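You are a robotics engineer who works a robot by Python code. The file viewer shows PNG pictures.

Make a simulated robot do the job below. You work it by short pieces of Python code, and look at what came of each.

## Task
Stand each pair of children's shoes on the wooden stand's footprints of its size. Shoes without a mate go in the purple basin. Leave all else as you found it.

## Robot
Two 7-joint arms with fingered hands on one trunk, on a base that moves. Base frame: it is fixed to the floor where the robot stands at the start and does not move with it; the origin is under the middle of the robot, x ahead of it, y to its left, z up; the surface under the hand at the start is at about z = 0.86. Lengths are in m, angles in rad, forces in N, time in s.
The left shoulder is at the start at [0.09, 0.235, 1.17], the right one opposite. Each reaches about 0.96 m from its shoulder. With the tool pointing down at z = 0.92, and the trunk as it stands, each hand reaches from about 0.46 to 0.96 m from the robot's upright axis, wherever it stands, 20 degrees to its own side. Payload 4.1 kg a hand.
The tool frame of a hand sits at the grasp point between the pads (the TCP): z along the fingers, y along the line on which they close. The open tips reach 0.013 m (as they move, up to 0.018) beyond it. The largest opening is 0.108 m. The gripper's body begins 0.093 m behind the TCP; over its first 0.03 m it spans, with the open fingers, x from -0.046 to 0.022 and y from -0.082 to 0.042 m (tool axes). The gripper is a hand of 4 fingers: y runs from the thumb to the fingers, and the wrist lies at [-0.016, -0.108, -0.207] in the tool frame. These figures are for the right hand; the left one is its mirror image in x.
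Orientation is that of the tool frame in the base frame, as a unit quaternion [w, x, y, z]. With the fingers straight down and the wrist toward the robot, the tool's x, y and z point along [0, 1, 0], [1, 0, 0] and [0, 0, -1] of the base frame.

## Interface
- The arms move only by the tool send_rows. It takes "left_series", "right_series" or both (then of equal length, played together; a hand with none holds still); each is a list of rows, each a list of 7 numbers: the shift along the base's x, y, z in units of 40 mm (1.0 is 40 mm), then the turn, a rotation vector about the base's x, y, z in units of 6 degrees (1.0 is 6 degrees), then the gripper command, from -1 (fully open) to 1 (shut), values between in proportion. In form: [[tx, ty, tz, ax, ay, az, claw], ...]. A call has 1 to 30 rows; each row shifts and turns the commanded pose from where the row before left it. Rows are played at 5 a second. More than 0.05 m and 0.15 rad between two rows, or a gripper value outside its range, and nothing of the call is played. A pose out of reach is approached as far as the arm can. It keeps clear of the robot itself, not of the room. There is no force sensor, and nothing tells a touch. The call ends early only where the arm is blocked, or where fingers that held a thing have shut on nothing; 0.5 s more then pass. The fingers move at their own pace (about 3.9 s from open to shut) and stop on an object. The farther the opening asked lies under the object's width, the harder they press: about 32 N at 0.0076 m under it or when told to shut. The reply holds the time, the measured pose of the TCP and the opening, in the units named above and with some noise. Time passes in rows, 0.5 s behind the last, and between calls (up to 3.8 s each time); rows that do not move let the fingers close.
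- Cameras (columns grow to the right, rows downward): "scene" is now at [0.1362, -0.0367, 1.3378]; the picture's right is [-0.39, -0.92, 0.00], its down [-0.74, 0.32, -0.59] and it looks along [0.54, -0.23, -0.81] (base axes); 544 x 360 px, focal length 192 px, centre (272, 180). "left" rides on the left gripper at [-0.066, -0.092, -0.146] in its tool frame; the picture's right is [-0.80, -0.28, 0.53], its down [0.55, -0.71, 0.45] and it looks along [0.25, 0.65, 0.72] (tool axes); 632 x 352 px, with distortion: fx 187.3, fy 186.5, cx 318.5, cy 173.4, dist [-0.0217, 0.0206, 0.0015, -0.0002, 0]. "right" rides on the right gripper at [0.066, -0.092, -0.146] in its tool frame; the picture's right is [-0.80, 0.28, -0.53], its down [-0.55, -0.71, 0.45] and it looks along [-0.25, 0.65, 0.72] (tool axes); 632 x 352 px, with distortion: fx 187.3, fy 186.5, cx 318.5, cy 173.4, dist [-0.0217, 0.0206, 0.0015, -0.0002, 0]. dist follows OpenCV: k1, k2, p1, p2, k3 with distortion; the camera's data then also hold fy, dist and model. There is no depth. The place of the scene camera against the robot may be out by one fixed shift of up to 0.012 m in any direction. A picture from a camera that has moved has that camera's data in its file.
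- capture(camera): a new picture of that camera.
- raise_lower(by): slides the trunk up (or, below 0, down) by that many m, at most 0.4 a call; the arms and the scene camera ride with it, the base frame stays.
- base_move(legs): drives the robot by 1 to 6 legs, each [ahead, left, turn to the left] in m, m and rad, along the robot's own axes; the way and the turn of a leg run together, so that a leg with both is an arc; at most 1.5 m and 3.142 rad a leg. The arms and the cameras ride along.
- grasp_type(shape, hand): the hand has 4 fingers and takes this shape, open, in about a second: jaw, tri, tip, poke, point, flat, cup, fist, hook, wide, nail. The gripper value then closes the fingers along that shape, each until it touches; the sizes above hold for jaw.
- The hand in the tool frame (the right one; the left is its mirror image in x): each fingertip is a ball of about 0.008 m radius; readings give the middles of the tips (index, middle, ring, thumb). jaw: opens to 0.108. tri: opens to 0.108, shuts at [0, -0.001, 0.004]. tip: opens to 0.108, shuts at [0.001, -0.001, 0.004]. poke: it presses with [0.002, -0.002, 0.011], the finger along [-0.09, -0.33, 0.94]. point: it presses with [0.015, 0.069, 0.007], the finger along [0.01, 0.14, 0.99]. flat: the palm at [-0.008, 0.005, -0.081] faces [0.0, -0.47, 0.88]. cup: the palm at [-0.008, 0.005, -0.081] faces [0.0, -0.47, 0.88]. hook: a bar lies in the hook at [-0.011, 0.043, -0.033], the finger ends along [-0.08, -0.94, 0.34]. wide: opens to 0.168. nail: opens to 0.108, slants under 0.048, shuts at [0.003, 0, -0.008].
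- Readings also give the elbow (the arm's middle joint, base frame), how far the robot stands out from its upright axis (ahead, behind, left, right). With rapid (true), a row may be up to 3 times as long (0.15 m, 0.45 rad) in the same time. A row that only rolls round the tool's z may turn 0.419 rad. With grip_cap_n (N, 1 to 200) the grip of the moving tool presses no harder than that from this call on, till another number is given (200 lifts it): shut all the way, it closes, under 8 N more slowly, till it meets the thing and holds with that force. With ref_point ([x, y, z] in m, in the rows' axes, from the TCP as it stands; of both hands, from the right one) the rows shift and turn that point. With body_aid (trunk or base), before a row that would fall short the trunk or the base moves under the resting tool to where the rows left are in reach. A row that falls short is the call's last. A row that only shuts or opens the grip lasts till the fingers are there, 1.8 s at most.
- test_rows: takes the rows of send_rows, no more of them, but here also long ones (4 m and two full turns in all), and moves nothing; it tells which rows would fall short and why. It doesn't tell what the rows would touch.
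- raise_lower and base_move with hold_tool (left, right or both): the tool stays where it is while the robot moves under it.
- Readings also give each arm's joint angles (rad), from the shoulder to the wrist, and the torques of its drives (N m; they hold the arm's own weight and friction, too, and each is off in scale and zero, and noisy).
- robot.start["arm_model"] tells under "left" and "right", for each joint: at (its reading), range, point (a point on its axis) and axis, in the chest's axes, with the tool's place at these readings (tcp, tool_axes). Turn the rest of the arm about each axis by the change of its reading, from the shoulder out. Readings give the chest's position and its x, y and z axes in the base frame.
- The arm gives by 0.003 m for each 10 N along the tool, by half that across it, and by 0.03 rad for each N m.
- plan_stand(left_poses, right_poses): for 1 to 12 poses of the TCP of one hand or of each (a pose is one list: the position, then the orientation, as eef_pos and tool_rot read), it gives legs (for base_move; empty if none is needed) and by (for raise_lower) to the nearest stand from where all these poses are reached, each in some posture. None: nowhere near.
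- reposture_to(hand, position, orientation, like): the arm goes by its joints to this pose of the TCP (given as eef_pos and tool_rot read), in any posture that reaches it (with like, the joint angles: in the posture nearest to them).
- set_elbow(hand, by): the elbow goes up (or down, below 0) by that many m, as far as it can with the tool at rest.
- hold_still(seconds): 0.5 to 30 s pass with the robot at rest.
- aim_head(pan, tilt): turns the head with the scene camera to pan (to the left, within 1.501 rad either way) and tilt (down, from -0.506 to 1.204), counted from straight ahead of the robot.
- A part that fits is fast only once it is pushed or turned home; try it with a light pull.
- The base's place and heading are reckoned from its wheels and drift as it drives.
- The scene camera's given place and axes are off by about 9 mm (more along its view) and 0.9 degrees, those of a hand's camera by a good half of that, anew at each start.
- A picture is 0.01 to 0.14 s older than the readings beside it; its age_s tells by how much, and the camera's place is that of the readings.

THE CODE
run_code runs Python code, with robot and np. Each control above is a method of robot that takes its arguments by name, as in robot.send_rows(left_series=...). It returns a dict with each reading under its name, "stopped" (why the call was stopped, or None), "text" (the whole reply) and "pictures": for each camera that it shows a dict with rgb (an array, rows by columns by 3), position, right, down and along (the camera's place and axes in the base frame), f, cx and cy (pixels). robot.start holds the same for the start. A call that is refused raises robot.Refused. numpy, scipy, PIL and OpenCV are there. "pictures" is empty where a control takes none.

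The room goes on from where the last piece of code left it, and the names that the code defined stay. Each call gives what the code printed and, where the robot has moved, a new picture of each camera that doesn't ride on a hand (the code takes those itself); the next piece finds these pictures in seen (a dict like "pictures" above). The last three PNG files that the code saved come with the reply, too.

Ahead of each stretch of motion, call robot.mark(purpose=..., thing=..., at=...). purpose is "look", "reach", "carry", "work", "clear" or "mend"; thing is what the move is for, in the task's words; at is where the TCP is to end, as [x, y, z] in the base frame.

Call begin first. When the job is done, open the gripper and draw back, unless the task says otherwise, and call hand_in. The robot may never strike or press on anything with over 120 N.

Request:
begin()

```text
The code runs in /workdir/runs/start0.
time_s: 0.0
left_eef_pos: [0.6741, 0.0775, 1.0198]
left_tool_rot: [-0.002, 0.707, 0.707, 0.0]
left_grip_width: 0.1075
left_shape: jaw
left_fingertips: [[-0.0092, 0.0611, 0.0041], [0.0099, 0.0614, 0.0033], [0.028, 0.0615, -0.0004], [0.0071, -0.0616, 0.0011]]
left_joint angles: [1.215, 0.703, -0.923, 1.969, 0.827, -1.712, 1.293]
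left_joint torques: [22.42, 4.76, 11.13, -0.45, -1.27, 0.6, 0.07]
left_elbow: [0.4371, 0.389, 1.1029]
right_eef_pos: [0.5055, -0.4074, 1.0406]
right_tool_rot: [-0.001, 0.707, 0.707, 0.0]
right_grip_width: 0.108
right_shape: jaw
right_fingertips: [[0.0085, 0.0607, 0.004], [-0.0098, 0.0618, 0.0041], [-0.0274, 0.062, 0.0003], [-0.0071, -0.0613, 0.0018]]
right_joint angles: [0.283, 1.62, 0.023, 2.023, -1.728, 1.251, -2.574]
right_joint torques: [10.18, 16.72, 10.13, -0.48, 0.63, -0.77, -0.02]
right_elbow: [0.1353, -0.6167, 1.1893]
trunk travel left (down, up): [-0.663, 0.277]
robot x, y, heading: [0.0017, 0.001, -0.002]
stands out: [0.755, 0.289, 0.46, 0.69]
chest position: [0.004, -0.0023, 1.1567]
chest axes: [[1.0, 0.0, -0.0037], [0.0, 1.0, 0.0014], [0.0037, -0.0014, 1.0]]
head pan, tilt: [-0.405, 0.934]
at 0 s; pictures: scene
```

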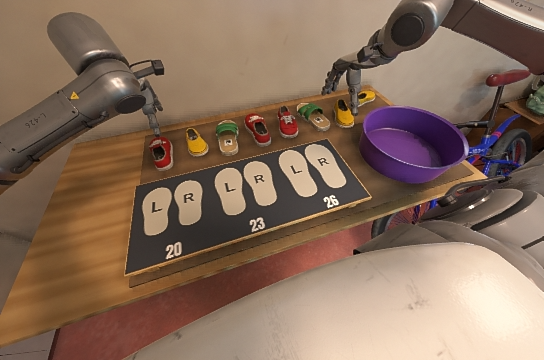

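```python
from PIL import Image
import cv2
print(robot.start.keys())
def save(p,name,s=2):
    im=Image.fromarray(p['rgb']); im=im.resize((im.width*s,im.height*s),Image.LANCZOS); im.save(name)
P={}
for c in ['scene','left','right']:
    r=robot.capture(camera=c); P[c]=r['pictures'][c]; save(P[c],c+'.png',3 if c=='scene' else 2)
    print({k:v for k,v in P[c].items() if k!='rgb'})
print(r['text'])
print(robot.start['arm_model'])
```

```text
dict_keys(['stopped', 'text', 'time_s', 'left_eef_pos', 'left_tool_rot', 'left_grip_width', 'left_shape', 'left_fingertips', 'left_joint angles', 'left_joint torques', 'left_elbow', 'right_eef_pos', 'right_tool_rot', 'right_grip_width', 'right_shape', 'right_fingertips', 'right_joint angles', 'right_joint torques', 'right_elbow', 'trunk travel left (down, up)', 'robot x, y, heading', 'stands out', 'chest position', 'chest axes', 'head pan, tilt', 'pictures', 'arm_model'])
{'position': array([ 0.1362, -0.0367,  1.3378]), 'right': array([-3.934e-01, -9.193e-01,  1.000e-04]), 'down': array([-0.7411,  0.3171, -0.5918]), 'along': array([ 0.5441, -0.233 , -0.8061]), 'f': 192.1, 'cx': 272.0, 'cy': 180.0, 'age_s': 0.035}
{'position': array([0.5816, 0.0121, 1.1675]), 'right': array([-0.2846, -0.7967, -0.5331]), 'down': array([-0.7062,  0.5503, -0.4455]), 'along': array([ 0.6484,  0.2498, -0.7193]), 'f': 187.3, 'cx': 318.5, 'cy': 173.4, 'fy': 186.5, 'dist': array([-0.0217,  0.0206,  0.0015, -0.0002,  0.    ]), 'model': 'radial', 'age_s': 0.031}
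{'position': array([ 0.4133, -0.341 ,  1.1872]), 'right': array([ 0.2827, -0.7981,  0.532 ]), 'down': array([-0.7067, -0.5484, -0.4471]), 'along': array([ 0.6486, -0.2496, -0.719 ]), 'f': 187.3, 'cx': 318.5, 'cy': 173.4, 'fy': 186.5, 'dist': array([-0.0217,  0.0206,  0.0015, -0.0002,  0.    ]), 'model': 'radial', 'age_s': 0.045}
taken
{'left': {'at': [1.21457, 0.70372, -0.9231, 1.96838, 0.82764, -1.71147, 1.29399], 'range': [[-1.15192, 2.96706], [-0.40143, 2.56563], [-2.56563, 2.56563], [0.03491, 2.51327], [-2.86234, 2.86234], [-2.00713, 2.00713], [-3.00197, 3.00197]], 'point': [[0.0657, 0.1673, 0.0003], [0.0861, 0.2367, 0.0138], [0.1851, 0.2907, -0.0077], [0.4322, 0.3903, -0.051], [0.4772, 0.2932, -0.0245], [0.5562, 0.0974, 0.0758], [0.5896, 0.0973, 0.0321]], 'axis': [[0.0011, -0.9558, -0.2942], [0.3454, -0.2757, 0.8971], [-0.8626, -0.4698, 0.1877], [-0.0524, -0.2861, -0.9568], [-0.13, 0.9519, -0.2775], [-0.7645, -0.2744, -0.5832], [-0.6069, 0.0015, 0.7948]], 'slides': [False, False, False, False, False, False, False], 'tcp': [0.6657, 0.0808, -0.1304], 'tool_axes': [[0.0, 1.0, -0.0019], [1.0, 0.0, 0.0063], [0.0063, -0.0019, -1.0]]}, 'right': {'at': [0.28274, 1.61984, 0.02182, 2.02231, -1.727, 1.25123, -2.57488], 'range': [[-1.15192, 2.96706], [-0.40143, 2.56563], [-2.56563, 2.56563], [0.03491, 2.51327], [-2.86234, 2.86234], [-2.00713, 2.00713], [-3.00197, 3.00197]], 'point': [[0.0657, -0.164, 0.0008], [0.0718, -0.2373, 0.0017], [0.0797, -0.3517, 0.0086], [0.1283, -0.616, 0.0339], [0.2308, -0.5892, 0.0645], [0.3887, -0.4198, 0.0961], [0.4221, -0.4199, 0.0523]], 'axis': [[-0.0011, -0.9549, 0.2969], [-0.9593, -0.0828, -0.27], [0.0691, -0.9958, 0.0601], [-0.2948, 0.0372, 0.9548], [0.8274, 0.5098, 0.2355], [-0.4264, 0.8432, -0.3274], [0.6069, -0.0017, -0.7948]], 'slides': [False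, False, False, False, False, False, False], 'tcp': [0.4983, -0.4041, -0.1102], 'tool_axes': [[0.0003, 1.0, -0.0019], [1.0, -0.0003, 0.0064], [0.0064, -0.0019, -1.0]]}}
at 0 s; pictures: scene.png, left.png, right.png
```

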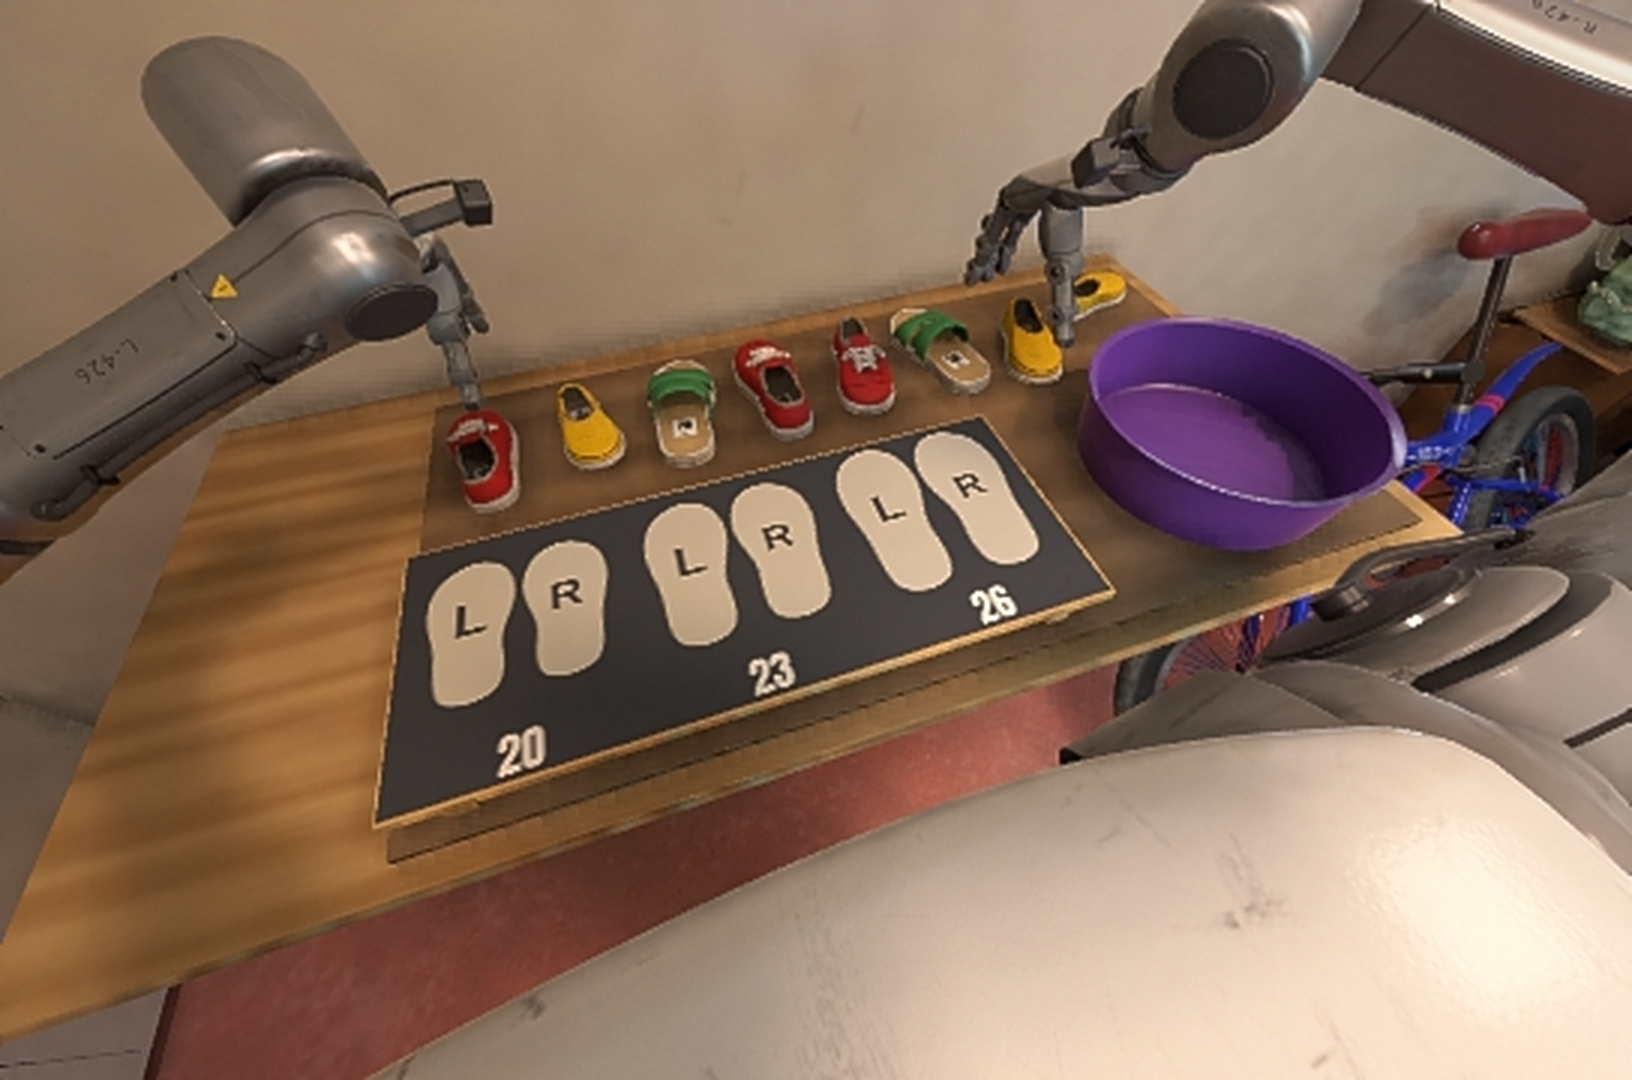

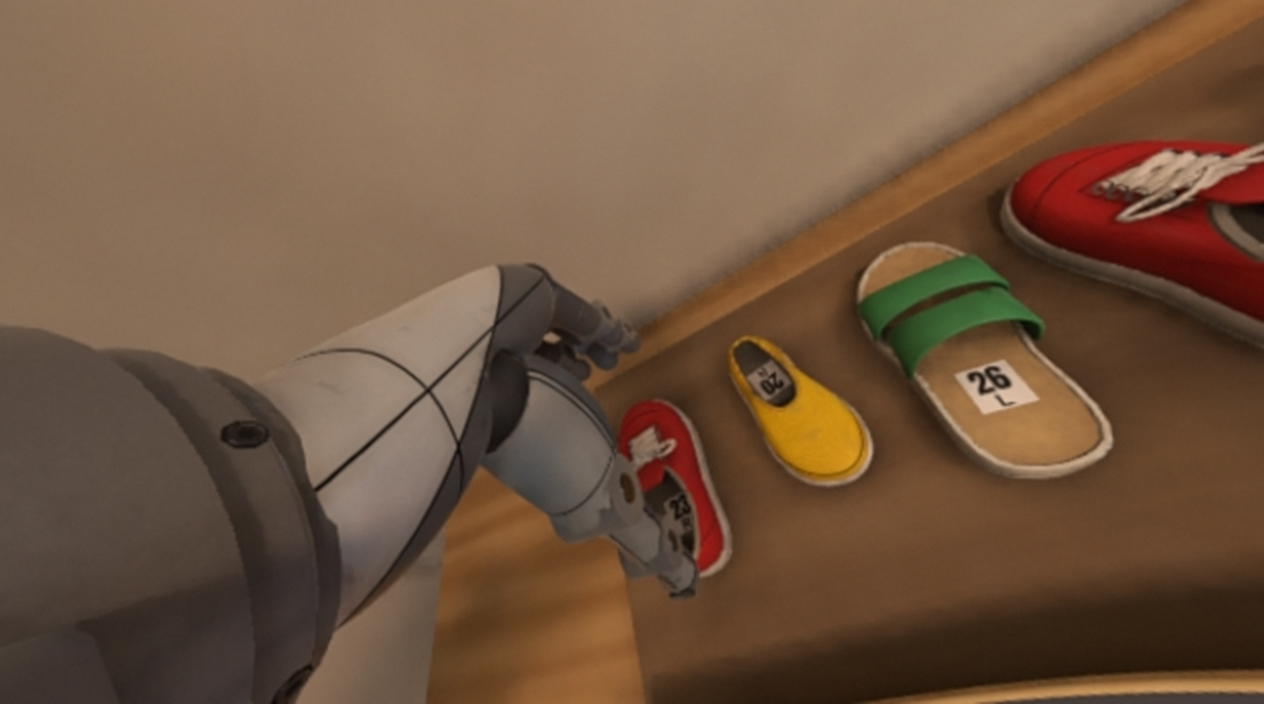

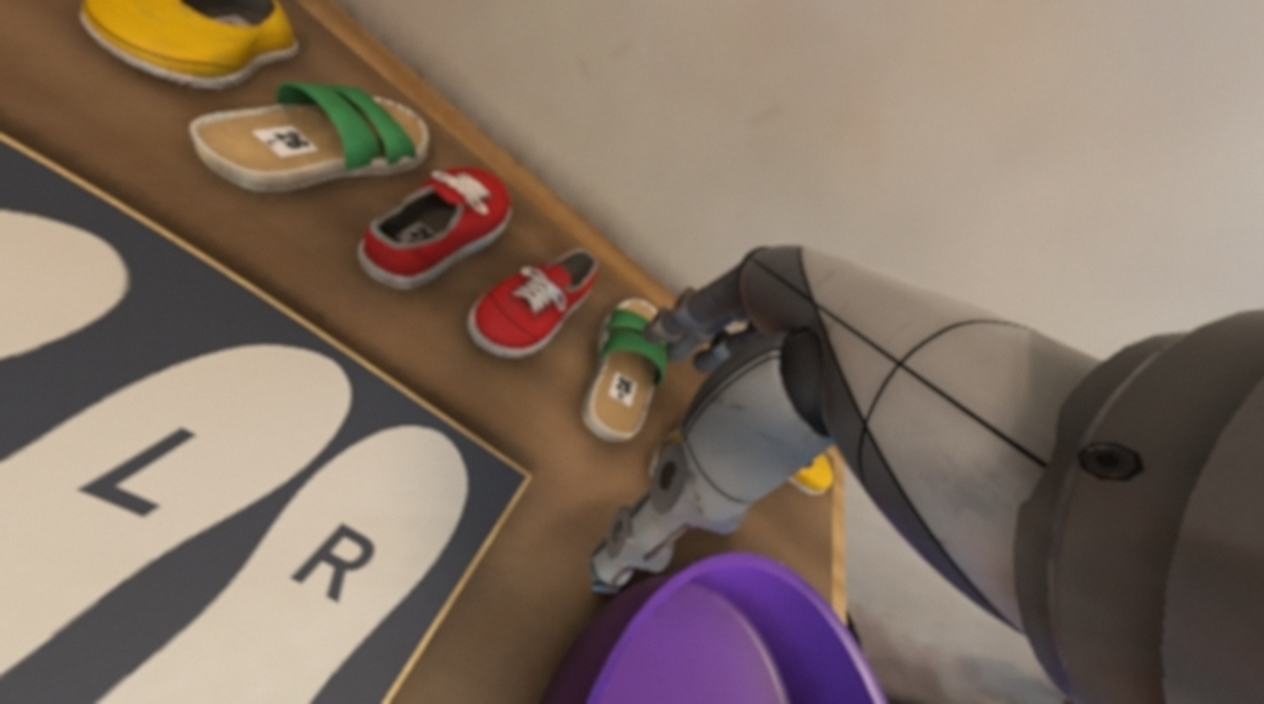

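```python
def cap(c,n=6):
    ps=[robot.capture(camera=c)['pictures'][c] for i in range(n)]
    p=dict(ps[-1]); p['rgb']=np.clip(np.mean([q['rgb'].astype(float) for q in ps],0)+.5,0,255).astype(np.uint8)
    for k in ['position','right','down','along']: p[k]=np.mean([q[k] for q in ps],0)
    return p
def Kd(p):
    return np.array([[p['f'],0,p['cx']],[0,p.get('fy',p['f']),p['cy']],[0,0,1.]]), np.array(p.get('dist',np.zeros(5)),float)
def ray(p,u,v):
    K,d=Kd(p); x,y=cv2.undistortPoints(np.array([[[u,v]]],float),K,d)[0,0]
    r=x*np.array(p['right'])+y*np.array(p['down'])+np.array(p['along']); return r/np.linalg.norm(r)
def onz(p,u,v,z):
    r=ray(p,u,v); o=np.array(p['position']); return o+r*(z-o[2])/r[2]
def proj(p,X):
    X=np.atleast_2d(X)-np.array(p['position']); R=np.array([p['right'],p['down'],p['along']]); Xc=X@R.T
    K,d=Kd(p); z=np.maximum(Xc[:,2],1e-3); x=Xc[:,0]/z; y=Xc[:,1]/z; r2=x*x+y*y
    g=1+d[0]*r2+d[1]*r2**2+d[4]*r2**3
    xx=x*g+2*d[2]*x*y+d[3]*(r2+2*x*x); yy=y*g+d[2]*(r2+2*y*y)+2*d[3]*x*y
    return np.stack([K[0,0]*xx+K[0,2],K[1,1]*yy+K[1,2]],1)
def tri(obs):
    A=np.zeros((3,3));b=np.zeros(3)
    for p,u,v in obs:
        r=ray(p,u,v);M=np.eye(3)-np.outer(r,r);A+=M;b+=M@np.array(p['position'])
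    X=np.linalg.solve(A,b)
    return X,[np.round(proj(p,X)[0]-[u,v],1) for p,u,v in obs]
def crop(p,box,name,s=6,gamma=1):
    a=(255*(p['rgb']/255.)**gamma).astype(np.uint8)
    im=Image.fromarray(a).crop(box); im=im.resize((im.width*s,im.height*s),Image.BICUBIC); im.save(name)
def ortho(p,z,xr,yr,name=None,res=0.0007,grid=0.05,gamma=1):
    xs=np.arange(xr[1],xr[0],-res); ys=np.arange(yr[1],yr[0],-res)
    Y,X=np.meshgrid(ys,xs); uv=proj(p,np.stack([X.ravel(),Y.ravel(),np.full(X.size,z)],1)).astype(np.float32)
    a=(255*(p['rgb']/255.)**gamma).astype(np.uint8)
    im=cv2.remap(a,uv[:,0].reshape(X.shape),uv[:,1].reshape(X.shape),cv2.INTER_CUBIC)
    if grid:
      ov=im.copy()
      for x in np.arange(np.ceil(xr[0]/grid)*grid,xr[1],grid):
        r=int(round((xr[1]-x)/res)); cv2.line(ov,(0,r),(im.shape[1],r),(0,255,255),1); cv2.putText(im,'%.2f'%x,(0,r-2),0,.45,(0,255,255),1);cv2.putText(ov,'%.2f'%x,(0,r-2),0,.45,(0,255,255),1)
      for y in np.arange(np.ceil(yr[0]/grid)*grid,yr[1],grid):
        c=int(round((yr[1]-y)/res)); cv2.line(ov,(c,0),(c,im.shape[0]),(0,255,255),1); cv2.putText(im,'%.2f'%y,(c+2,12),0,.45,(0,255,255),1);cv2.putText(ov,'%.2f'%y,(c+2,12),0,.45,(0,255,255),1)
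      im=cv2.addWeighted(im,.65,ov,.35,0)
    if name: Image.fromarray(im).save(name)
    return im
S0=cap('scene');L0=cap('left');R0=cap('right')
crop(S0,(140,80,390,180),'a.png',7,.8); crop(L0,(290,100,570,300),'b.png',5,.7); crop(R0,(80,20,360,240),'c.png',5,.7)
```

```text
at 0 s; pictures: a.png, b.png, c.png
```

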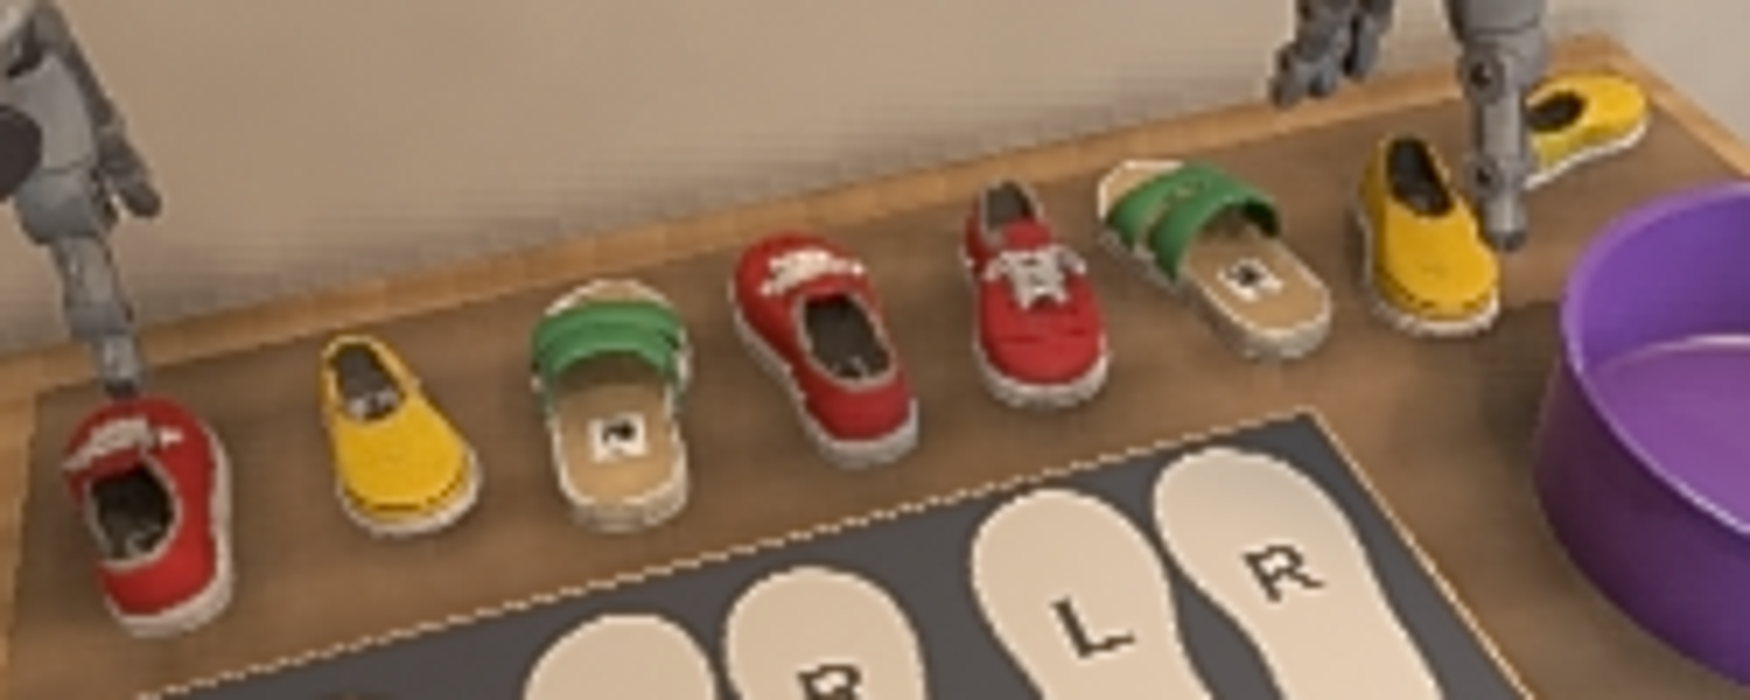

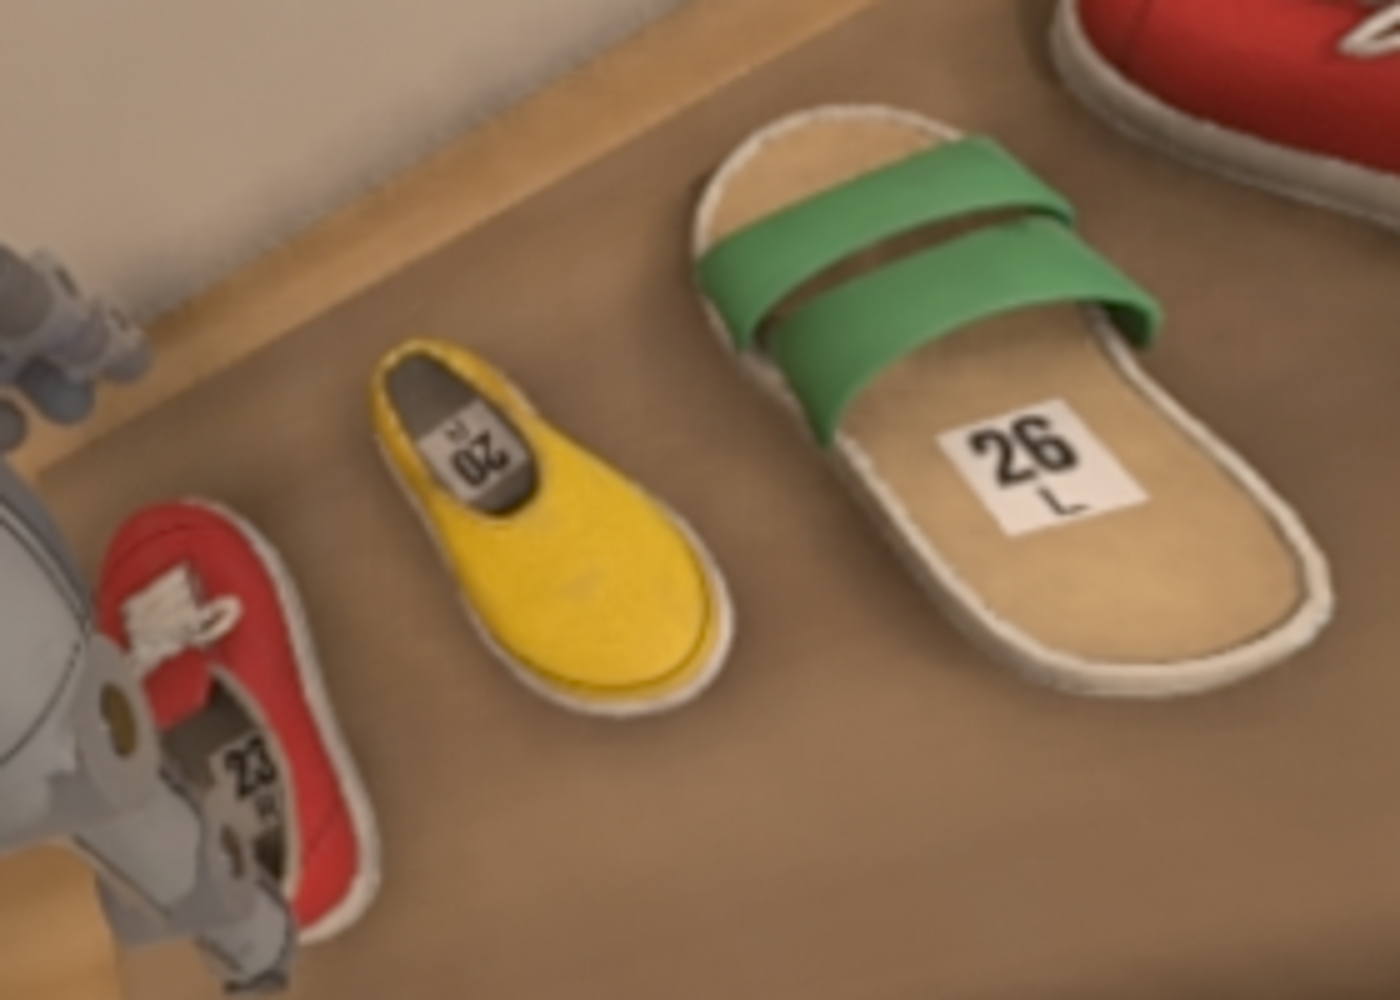

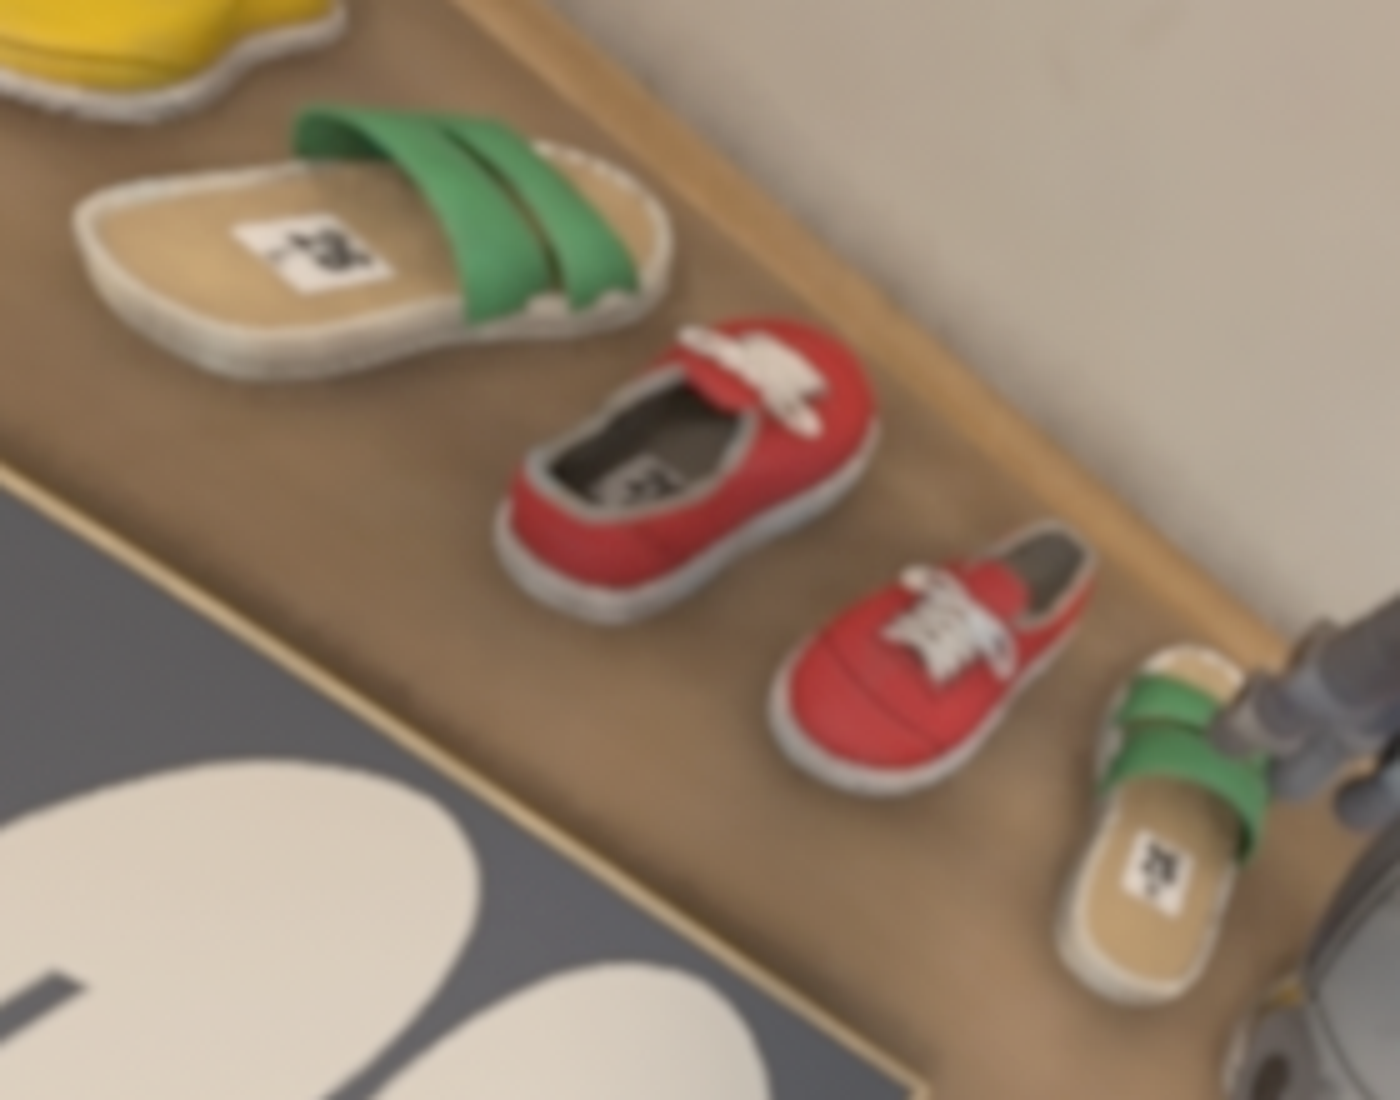

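```python
print(tri([(S0,140+1308/7,80+410/7),(R0,80+925/5,20+1088/5)]))
print(tri([(S0,140+617/7,80+437/7),(L0,290+1042/5,100+466/5),(R0,80+313/5,20+253/5)]))
print(tri([(L0,290+1042/5,100+466/5),(R0,80+313/5,20+253/5)]))
print(tri([(S0,140+38/7,80+395/7),(L0,290+38/5,100+470/5)]))
print(tri([(S0,140+1250/7,80+277/7),(R0,80+1157/5,20+873/5)]))
ortho(S0,0.87,(0.15,0.9),(-0.85,0.35),'a.png',res=0.0008)
```

```text
(array([ 0.50448247, -0.3945076 ,  0.91074541]), [array([1.4, 0.5]), array([-0.6, -3.4])])
(array([ 0.6505094 , -0.09176143,  0.88374174]), [array([-0.4, -0.3]), array([-0.2, -2.3]), array([-1.8,  1.4])])
(array([ 0.65083619, -0.09109269,  0.88477891]), [array([-0.9, -2.6]), array([-2.2,  0.5])])
(array([0.85186731, 0.18827217, 0.84585152]), [array([-1.3, -0.4]), array([ 1.9, -0.2])])
(array([ 0.63519656, -0.448751  ,  0.87936595]), [array([1. , 0.7]), array([-0.1, -2.2])])
at 0 s; pictures: a.png
```

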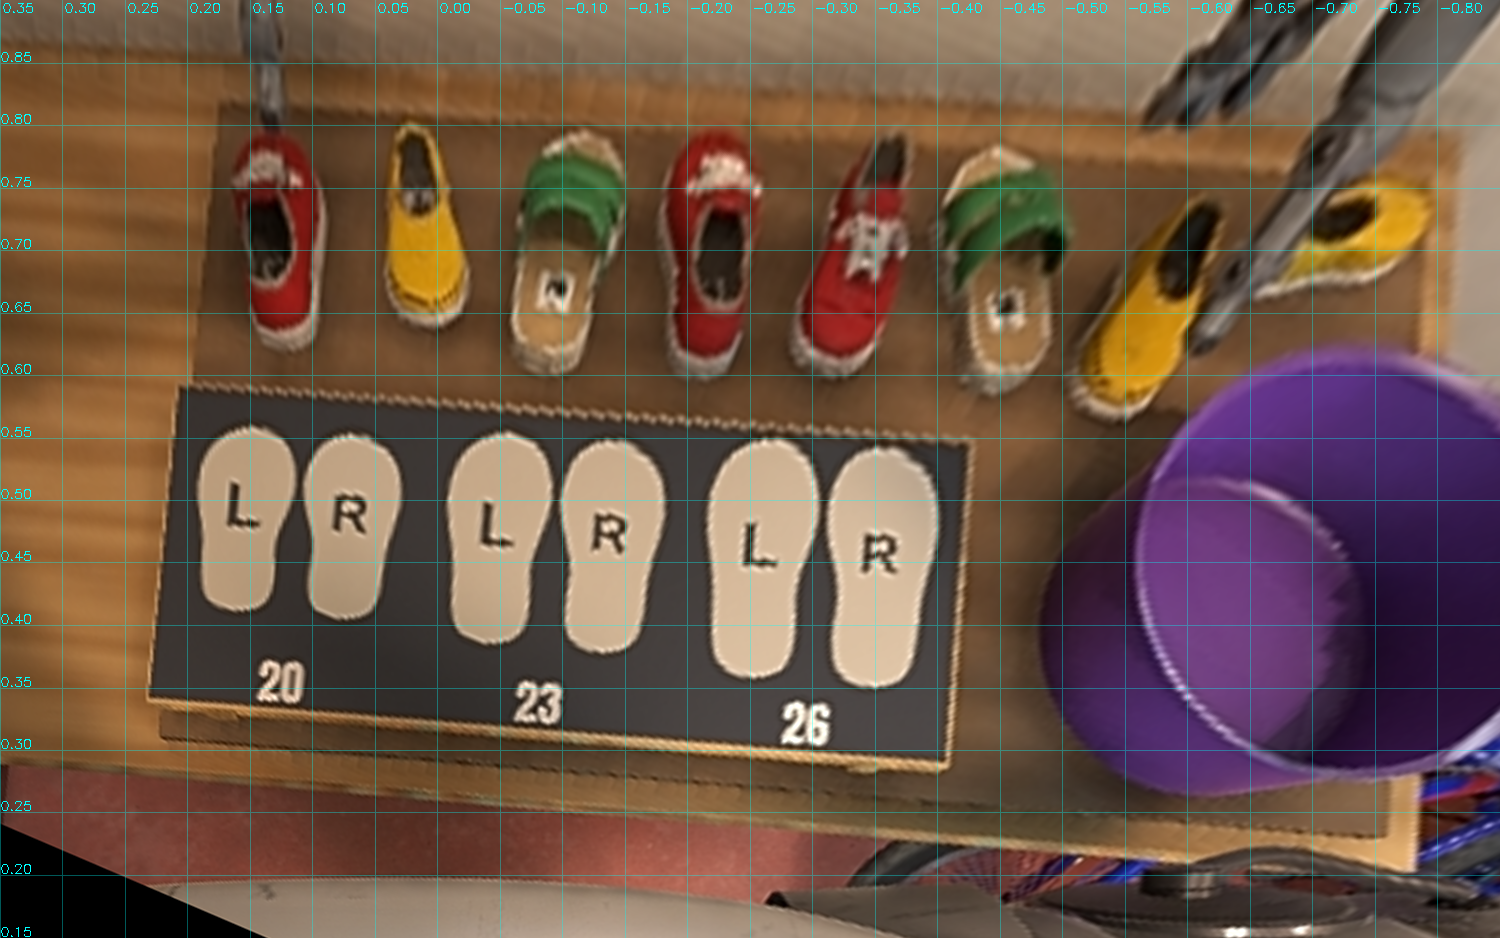

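```python
from scipy.spatial.transform import Rotation as Rot, Slerp
from scipy.optimize import least_squares
AM=robot.start['arm_model']
CH=np.array(robot.start['chest position']); CA=np.array(robot.start['chest axes']).T
def rodr(a,t):
    a=np.array(a)/np.linalg.norm(a);K=np.array([[0,-a[2],a[1]],[a[2],0,-a[0]],[-a[1],a[0],0]]);return np.eye(3)+np.sin(t)*K+(1-np.cos(t))*K@K
def fk(h,q,ch=None,ca=None):
    ch=CH if ch is None else ch; ca=CA if ca is None else ca
    m=AM[h];R=np.eye(3);t=np.zeros(3);pts=[]
    for i in range(7):
        p=np.array(m['point'][i]);pts.append(ch+ca@(R@p+t))
        Ri=rodr(m['axis'][i],q[i]-m['at'][i]);t=R@(p-Ri@p)+t;R=R@Ri
    return ch+ca@(R@np.array(m['tcp'])+t), ca@R@np.array(m['tool_axes']).T, np.array(pts)
print(fk('left',robot.start['left_joint angles'])[:2])
RD=np.array([[0,1,0],[1,0,0],[0,0,-1.]]).T
def Ryaw(deg): return Rot.from_euler('z',deg,degrees=True).as_matrix()@RD
def ik(h,p,R,q0,ch=None,ca=None,w=0.01):
    rg=np.array(AM[h]['range']);q0=np.clip(q0,rg[:,0]+.031,rg[:,1]-.031)
    def f(q,w):
        a,b,_=fk(h,q,ch,ca);return np.r_[(a-p),0.3*Rot.from_matrix(b@R.T).as_rotvec(),w*(q-q0)]
    s=least_squares(f,q0,bounds=(rg[:,0]+.03,rg[:,1]-.03),args=(w,),max_nfev=40)
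    return s.x,np.linalg.norm(s.fun[:6])
np.set_printoptions(precision=3,suppress=True,linewidth=160)
def Rq(q): return Rot.from_quat([q[1],q[2],q[3],q[0]]).as_matrix()
def qR(R):
    q=Rot.from_matrix(R).as_quat();return [q[3],q[0],q[1],q[2]]
st=robot.start
def tr(h,wps):
    p=np.array(st[h+'_eef_pos']);y=0;rows=[]
    for P_,Y in wps:
        rows.append(list((np.array(P_)-p)/.04)+[0,0,(Y-y)/6,-1]);p=np.array(P_);y=Y
    r=robot.test_rows(**{h+'_series':rows});print(h,wps,'\n   ',r['text'])
tr('left',[([.71,.13,.98],-90),([.71,.13,.885],-90),([.71,.13,1.0],-90),([.43,-.13,1.0],-94),([.43,-.13,.935],-94)])
tr('left',[([.71,.01,.98],90),([.71,.01,.885],95)])
tr('left',[([.45,.06,.98],86),([.45,.06,.935],86)])
tr('right',[([.67,-.45,.98],90),([.67,-.45,.875],90),([.67,-.45,1.0],90),([.42,-.32,1.0],86),([.42,-.32,.925],86)])
tr('right',[([.67,-.33,.98],-100),([.67,-.33,.885],-100)])
tr('right',[([.67,-.33,.98],90),([.67,-.33,.98],260),([.67,-.33,.885],260)])
tr('right',[([.71,.01,.98],-85),([.71,.01,.885],-85)])
```

```text
(array([0.6690368 , 0.07825104, 1.02427728]), array([[ 1.64340115e-03,  1.00001919e+00,  3.50002342e-03],
       [ 1.00000140e+00, -1.66132017e-03,  2.11121930e-04],
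       [ 2.16890143e-04,  3.49966614e-03, -1.00002333e+00]]))
left [([0.71, 0.13, 0.98], -90), ([0.71, 0.13, 0.885], -90), ([0.71, 0.13, 1.0], -90), ([0.43, -0.13, 1.0], -94), ([0.43, -0.13, 0.935], -94)] 
    every row is in reach
left fingertips at the last pose, as now bent (base frame): [[0.415, -0.189, 0.933], [0.434, -0.19, 0.933], [0.452, -0.192, 0.937], [0.439, -0.068, 0.935]]
left [([0.71, 0.01, 0.98], 90), ([0.71, 0.01, 0.885], 95)] 
    every row is in reach
left fingertips at the last pose, as now bent (base frame): [[0.712, 0.073, 0.883], [0.693, 0.071, 0.883], [0.675, 0.071, 0.887], [0.706, -0.05, 0.885]]
left [([0.45, 0.06, 0.98], 86), ([0.45, 0.06, 0.935], 86)] 
    left hand would fall short: row 2 (row 2: the arm would meet the robot's body; short by 0.042 m and 0.0 rad; another posture of the arm reaches the last pose; with body_aid the robot looks for a place from which the rows are in reach)
left fingertips at the last pose, as now bent (base frame): [[0.461, 0.122, 0.933], [0.442, 0.123, 0.933], [0.424, 0.125, 0.937], [0.437, 0.001, 0.935]]
right [([0.67, -0.45, 0.98], 90), ([0.67, -0.45, 0.875], 90), ([0.67, -0.45, 1.0], 90), ([0.42, -0.32, 1.0], 86), ([0.42, -0.32, 0.925], 86)] 
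    right hand would fall short: row 1, 2, 3, 4, 5 (row 1: joint 7 at its end (1 is at the shoulder); short by 0.148 m and 1.292 rad; another posture of the arm reaches the last pose; with body_aid the robot looks for a place from which the rows are in reach)
right fingertips at the last pose, as now bent (base frame): [[0.414, -0.257, 0.923], [0.433, -0.258, 0.923], [0.451, -0.259, 0.927], [0.422, -0.38, 0.925]]
right [([0.67, -0.33, 0.98], -100), ([0.67, -0.33, 0.885], -100)] 
    every row is in reach
right fingertips at the last pose, as now bent (base frame): [[0.667, -0.39, 0.883], [0.648, -0.388, 0.883], [0.631, -0.385, 0.887], [0.673, -0.268, 0.885]]
right [([0.67, -0.33, 0.98], 90), ([0.67, -0.33, 0.98], 260), ([0.67, -0.33, 0.885], 260)] 
    right hand would fall short: row 1, 2 (row 1: joint 7 at its end (1 is at the shoulder); short by 0.151 m and 1.239 rad; another posture of the arm reaches the last pose; with body_aid the robot looks for a place from which the rows are in reach)
right fingertips at the last pose, as now bent (base frame): [[0.667, -0.39, 0.883], [0.648, -0.388, 0.883], [0.631, -0.385, 0.887], [0.673, -0.268, 0.885]]
right [([0.71, 0.01, 0.98], -85), ([0.71, 0.01, 0.885], -85)] 
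    right hand would fall short: row 1, 2 (row 1: the arm would meet the other arm; short by 0.159 m and 0.506 rad; the last pose is in reach with the trunk moved by -0.15 m; with body_aid the robot looks for a place from which the rows are in reach)
right fingertips at the last pose, as now bent (base frame): [[0.723, -0.049, 0.883], [0.704, -0.051, 0.883], [0.686, -0.053, 0.887], [0.697, 0.071, 0.885]]
at 0 s; pictures: scene
```

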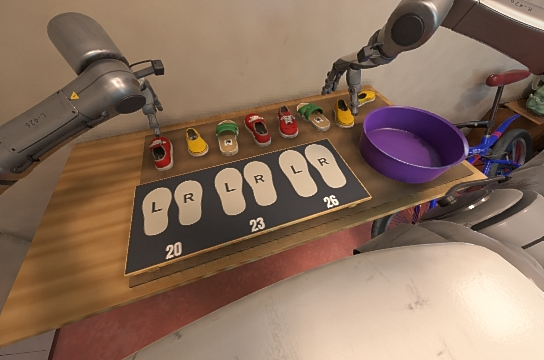

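```python
ortho(S0,0.91,(0.25,0.6),(-0.45,0.25),'a.png',res=0.0005)
ortho(L0,0.875,(0.55,0.87),(-0.3,0.22),'b.png',res=0.0004,gamma=.8)
ortho(R0,0.875,(0.5,0.85),(-0.82,0.05),'c.png',res=0.0005,gamma=.8)
```

```text
at 0 s; pictures: a.png, b.png, c.png
```

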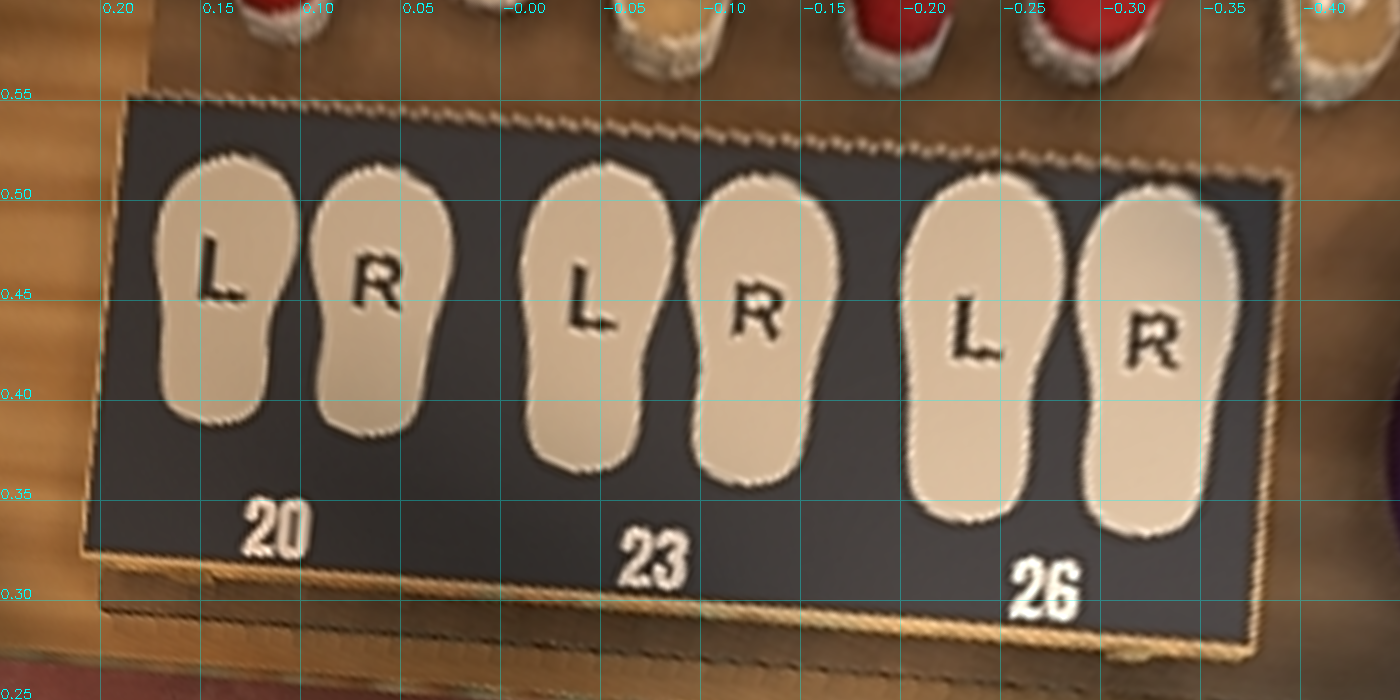

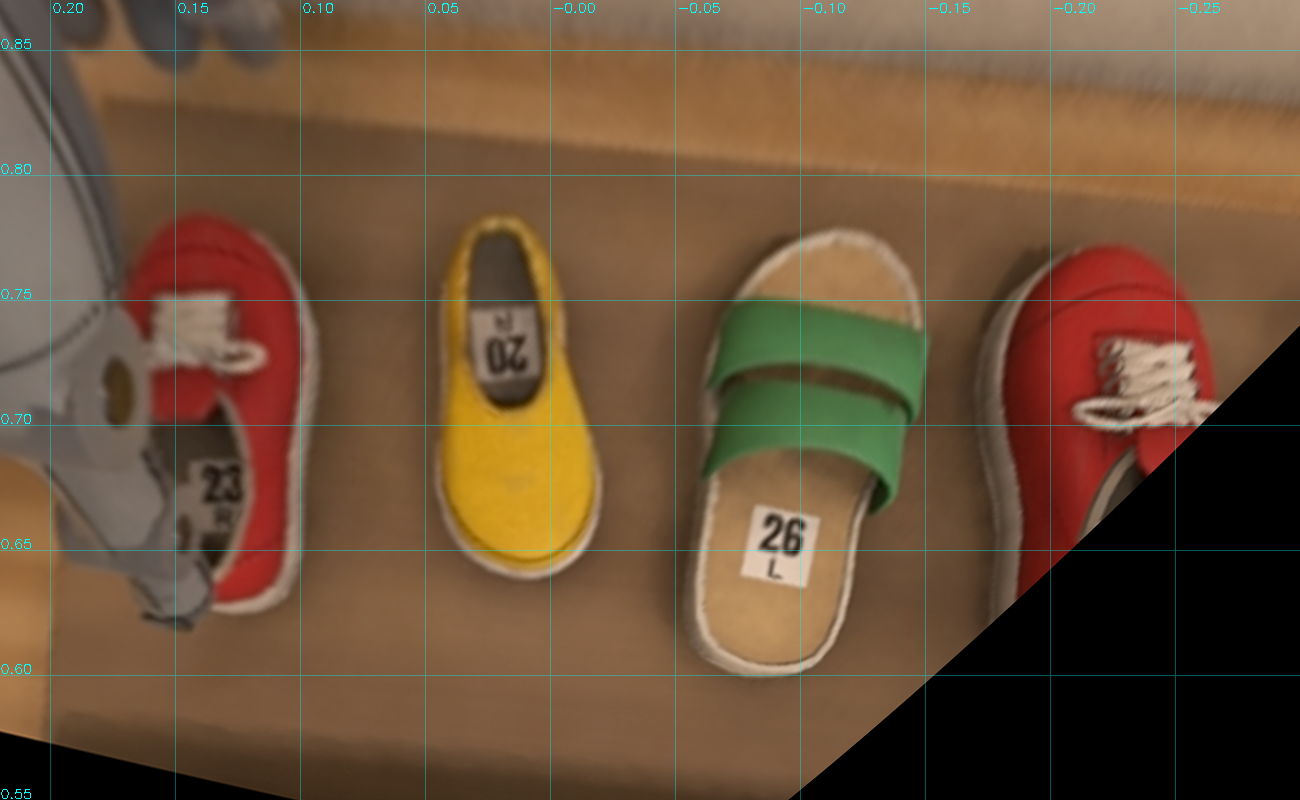

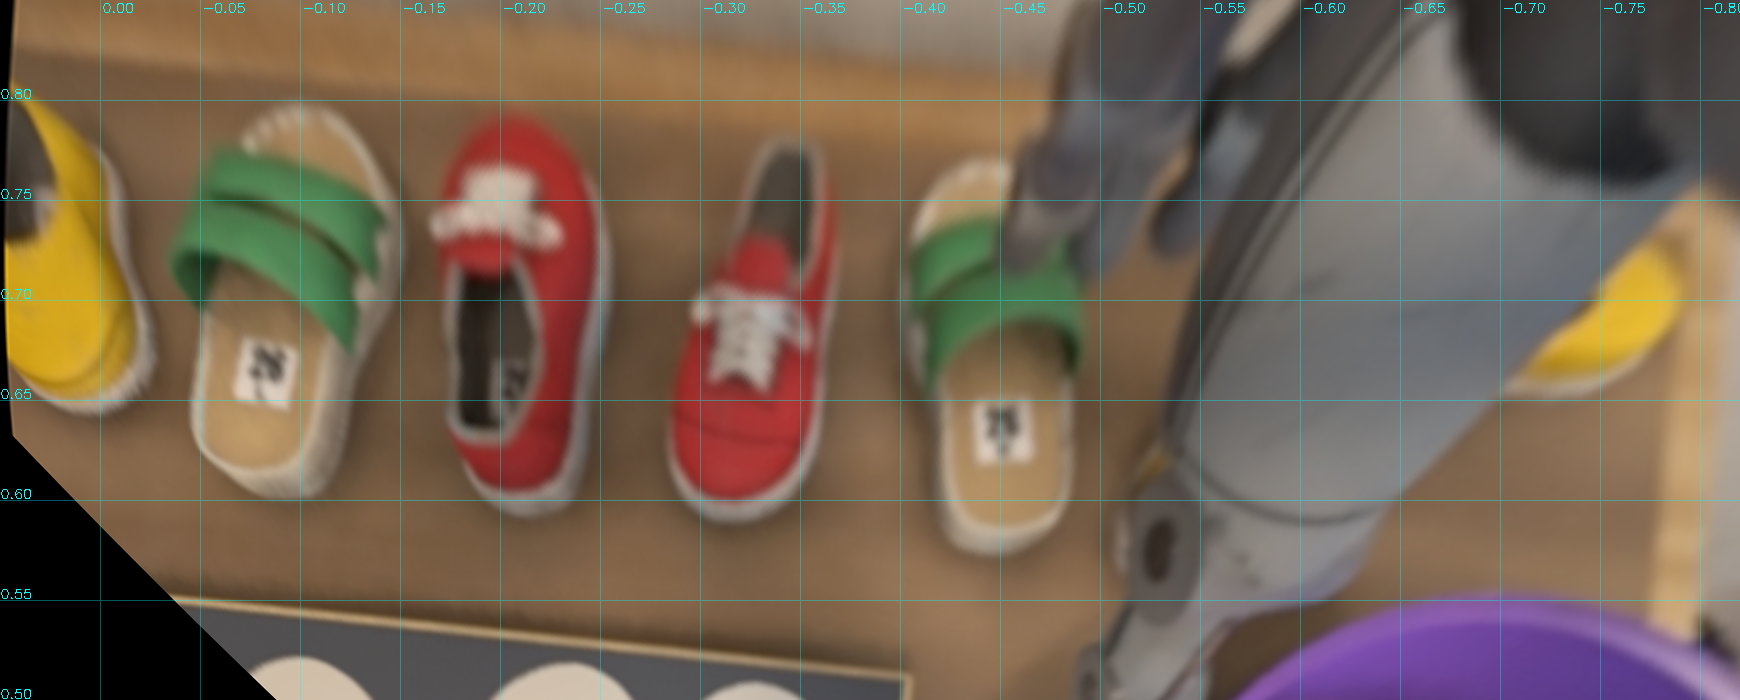

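```python
def ps(h,l):
    r=robot.plan_stand(**{h+'_poses':[list(p)+qR(Ryaw(y)) for p,y in l]});print(h,l,r['text'][:200])
ps('right',[([.635,-.56,.885],68),([.39,-.6,.9],68)])
ps('right',[([.69,-.71,.88],25)])
ps('right',[([.44,.14,.93],86)])
ps('right',[([.41,-.33,.92],86)])
ps('right',[([.68,-.33,.88],-100),([.43,-.045,.93],86)])
ps('left',[([.72,.02,.88],95),([.44,.06,.93],-94)])
ps('left',[([.67,-.1,.87],-100),([.41,-.24,.92],-94)])
qf=np.array([0.283,1.62,0.023,2.023,1.41,-1.25,0.567])
for p,y in [([.635,-.56,1.02],68),([.635,-.56,.885],68),([.39,-.6,.9],68),([.69,-.71,.88],25),([.44,.14,.93],86),([.41,-.33,.92],86),([.68,-.33,.88],-100),([.43,-.045,.93],86),([.67,-.21,.88],88)]:
    q0=qf.copy();q0[6]-=np.radians(y)
    q,e=ik('right',np.array(p),Ryaw(y),q0);print(p,y,q,round(e,4),fk('right',q)[2][3])
```

```text
right [([0.635, -0.56, 0.885], 68), ([0.39, -0.6, 0.9], 68)] legs: [[0.075, -0.075, 0.0]]
by: 0.0
right [([0.69, -0.71, 0.88], 25)] legs: [[0.15, -0.15, 0.0]]
by: 0.0
right [([0.44, 0.14, 0.93], 86)] legs: []
by: 0.0
right [([0.41, -0.33, 0.92], 86)] legs: []
by: 0.0
right [([0.68, -0.33, 0.88], -100), ([0.43, -0.045, 0.93], 86)] legs: [[0.075, 0.0, 0.0]]
by: 0.0
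left [([0.72, 0.02, 0.88], 95), ([0.44, 0.06, 0.93], -94)] legs: [[0.15, 0.0, 0.0]]
by: 0.0
left [([0.67, -0.1, 0.87], -100), ([0.41, -0.24, 0.92], -94)] legs: [[0.075, -0.075, 0.0]]
by: 0.0
[0.635, -0.56, 1.02] 68 [ 0.878  1.155 -0.162  1.12   1.696 -1.811 -1.056] 0.0016 [ 0.303 -0.552  1.116]
[0.635, -0.56, 0.885] 68 [ 0.699  1.066 -0.186  1.104  1.644 -1.638 -1.197] 0.0016 [ 0.288 -0.545  1.053]
[0.39, -0.6, 0.9] 68 [-0.243  1.248  0.51   1.758  1.909 -1.622 -1.118] 0.0006 [ 0.04  -0.608  1.05 ]
[0.69, -0.71, 0.88] 25 [ 0.952  1.052 -0.286  0.501  1.442 -1.276 -1.001] 0.013 [ 0.338 -0.522  1.106]
[0.44, 0.14, 0.93] 86 [ 0.899  0.203 -0.829  2.145  0.994 -1.597  0.172] 0.001 [ 0.397 -0.244  0.938]
[0.41, -0.33, 0.92] 86 [ 0.129  1.422 -0.05   2.337  1.935 -1.227 -0.73 ] 0.0002 [ 0.125 -0.617  1.104]
[0.68, -0.33, 0.88] -100 [ 1.251  0.862 -1.319  1.569  1.188 -1.977  2.664] 0.0013 [ 0.416 -0.435  1.129]
[0.43, -0.045, 0.93] 86 [ 0.738  0.696 -0.637  2.457  1.296 -1.493  0.066] 0.001 [ 0.346 -0.436  0.962]
[0.67, -0.21, 0.88] 88 [ 0.852  0.735 -0.485  1.546  1.549 -1.525 -0.816] 0.0007 [ 0.371 -0.442  1.006]
at 0 s; pictures: scene
```

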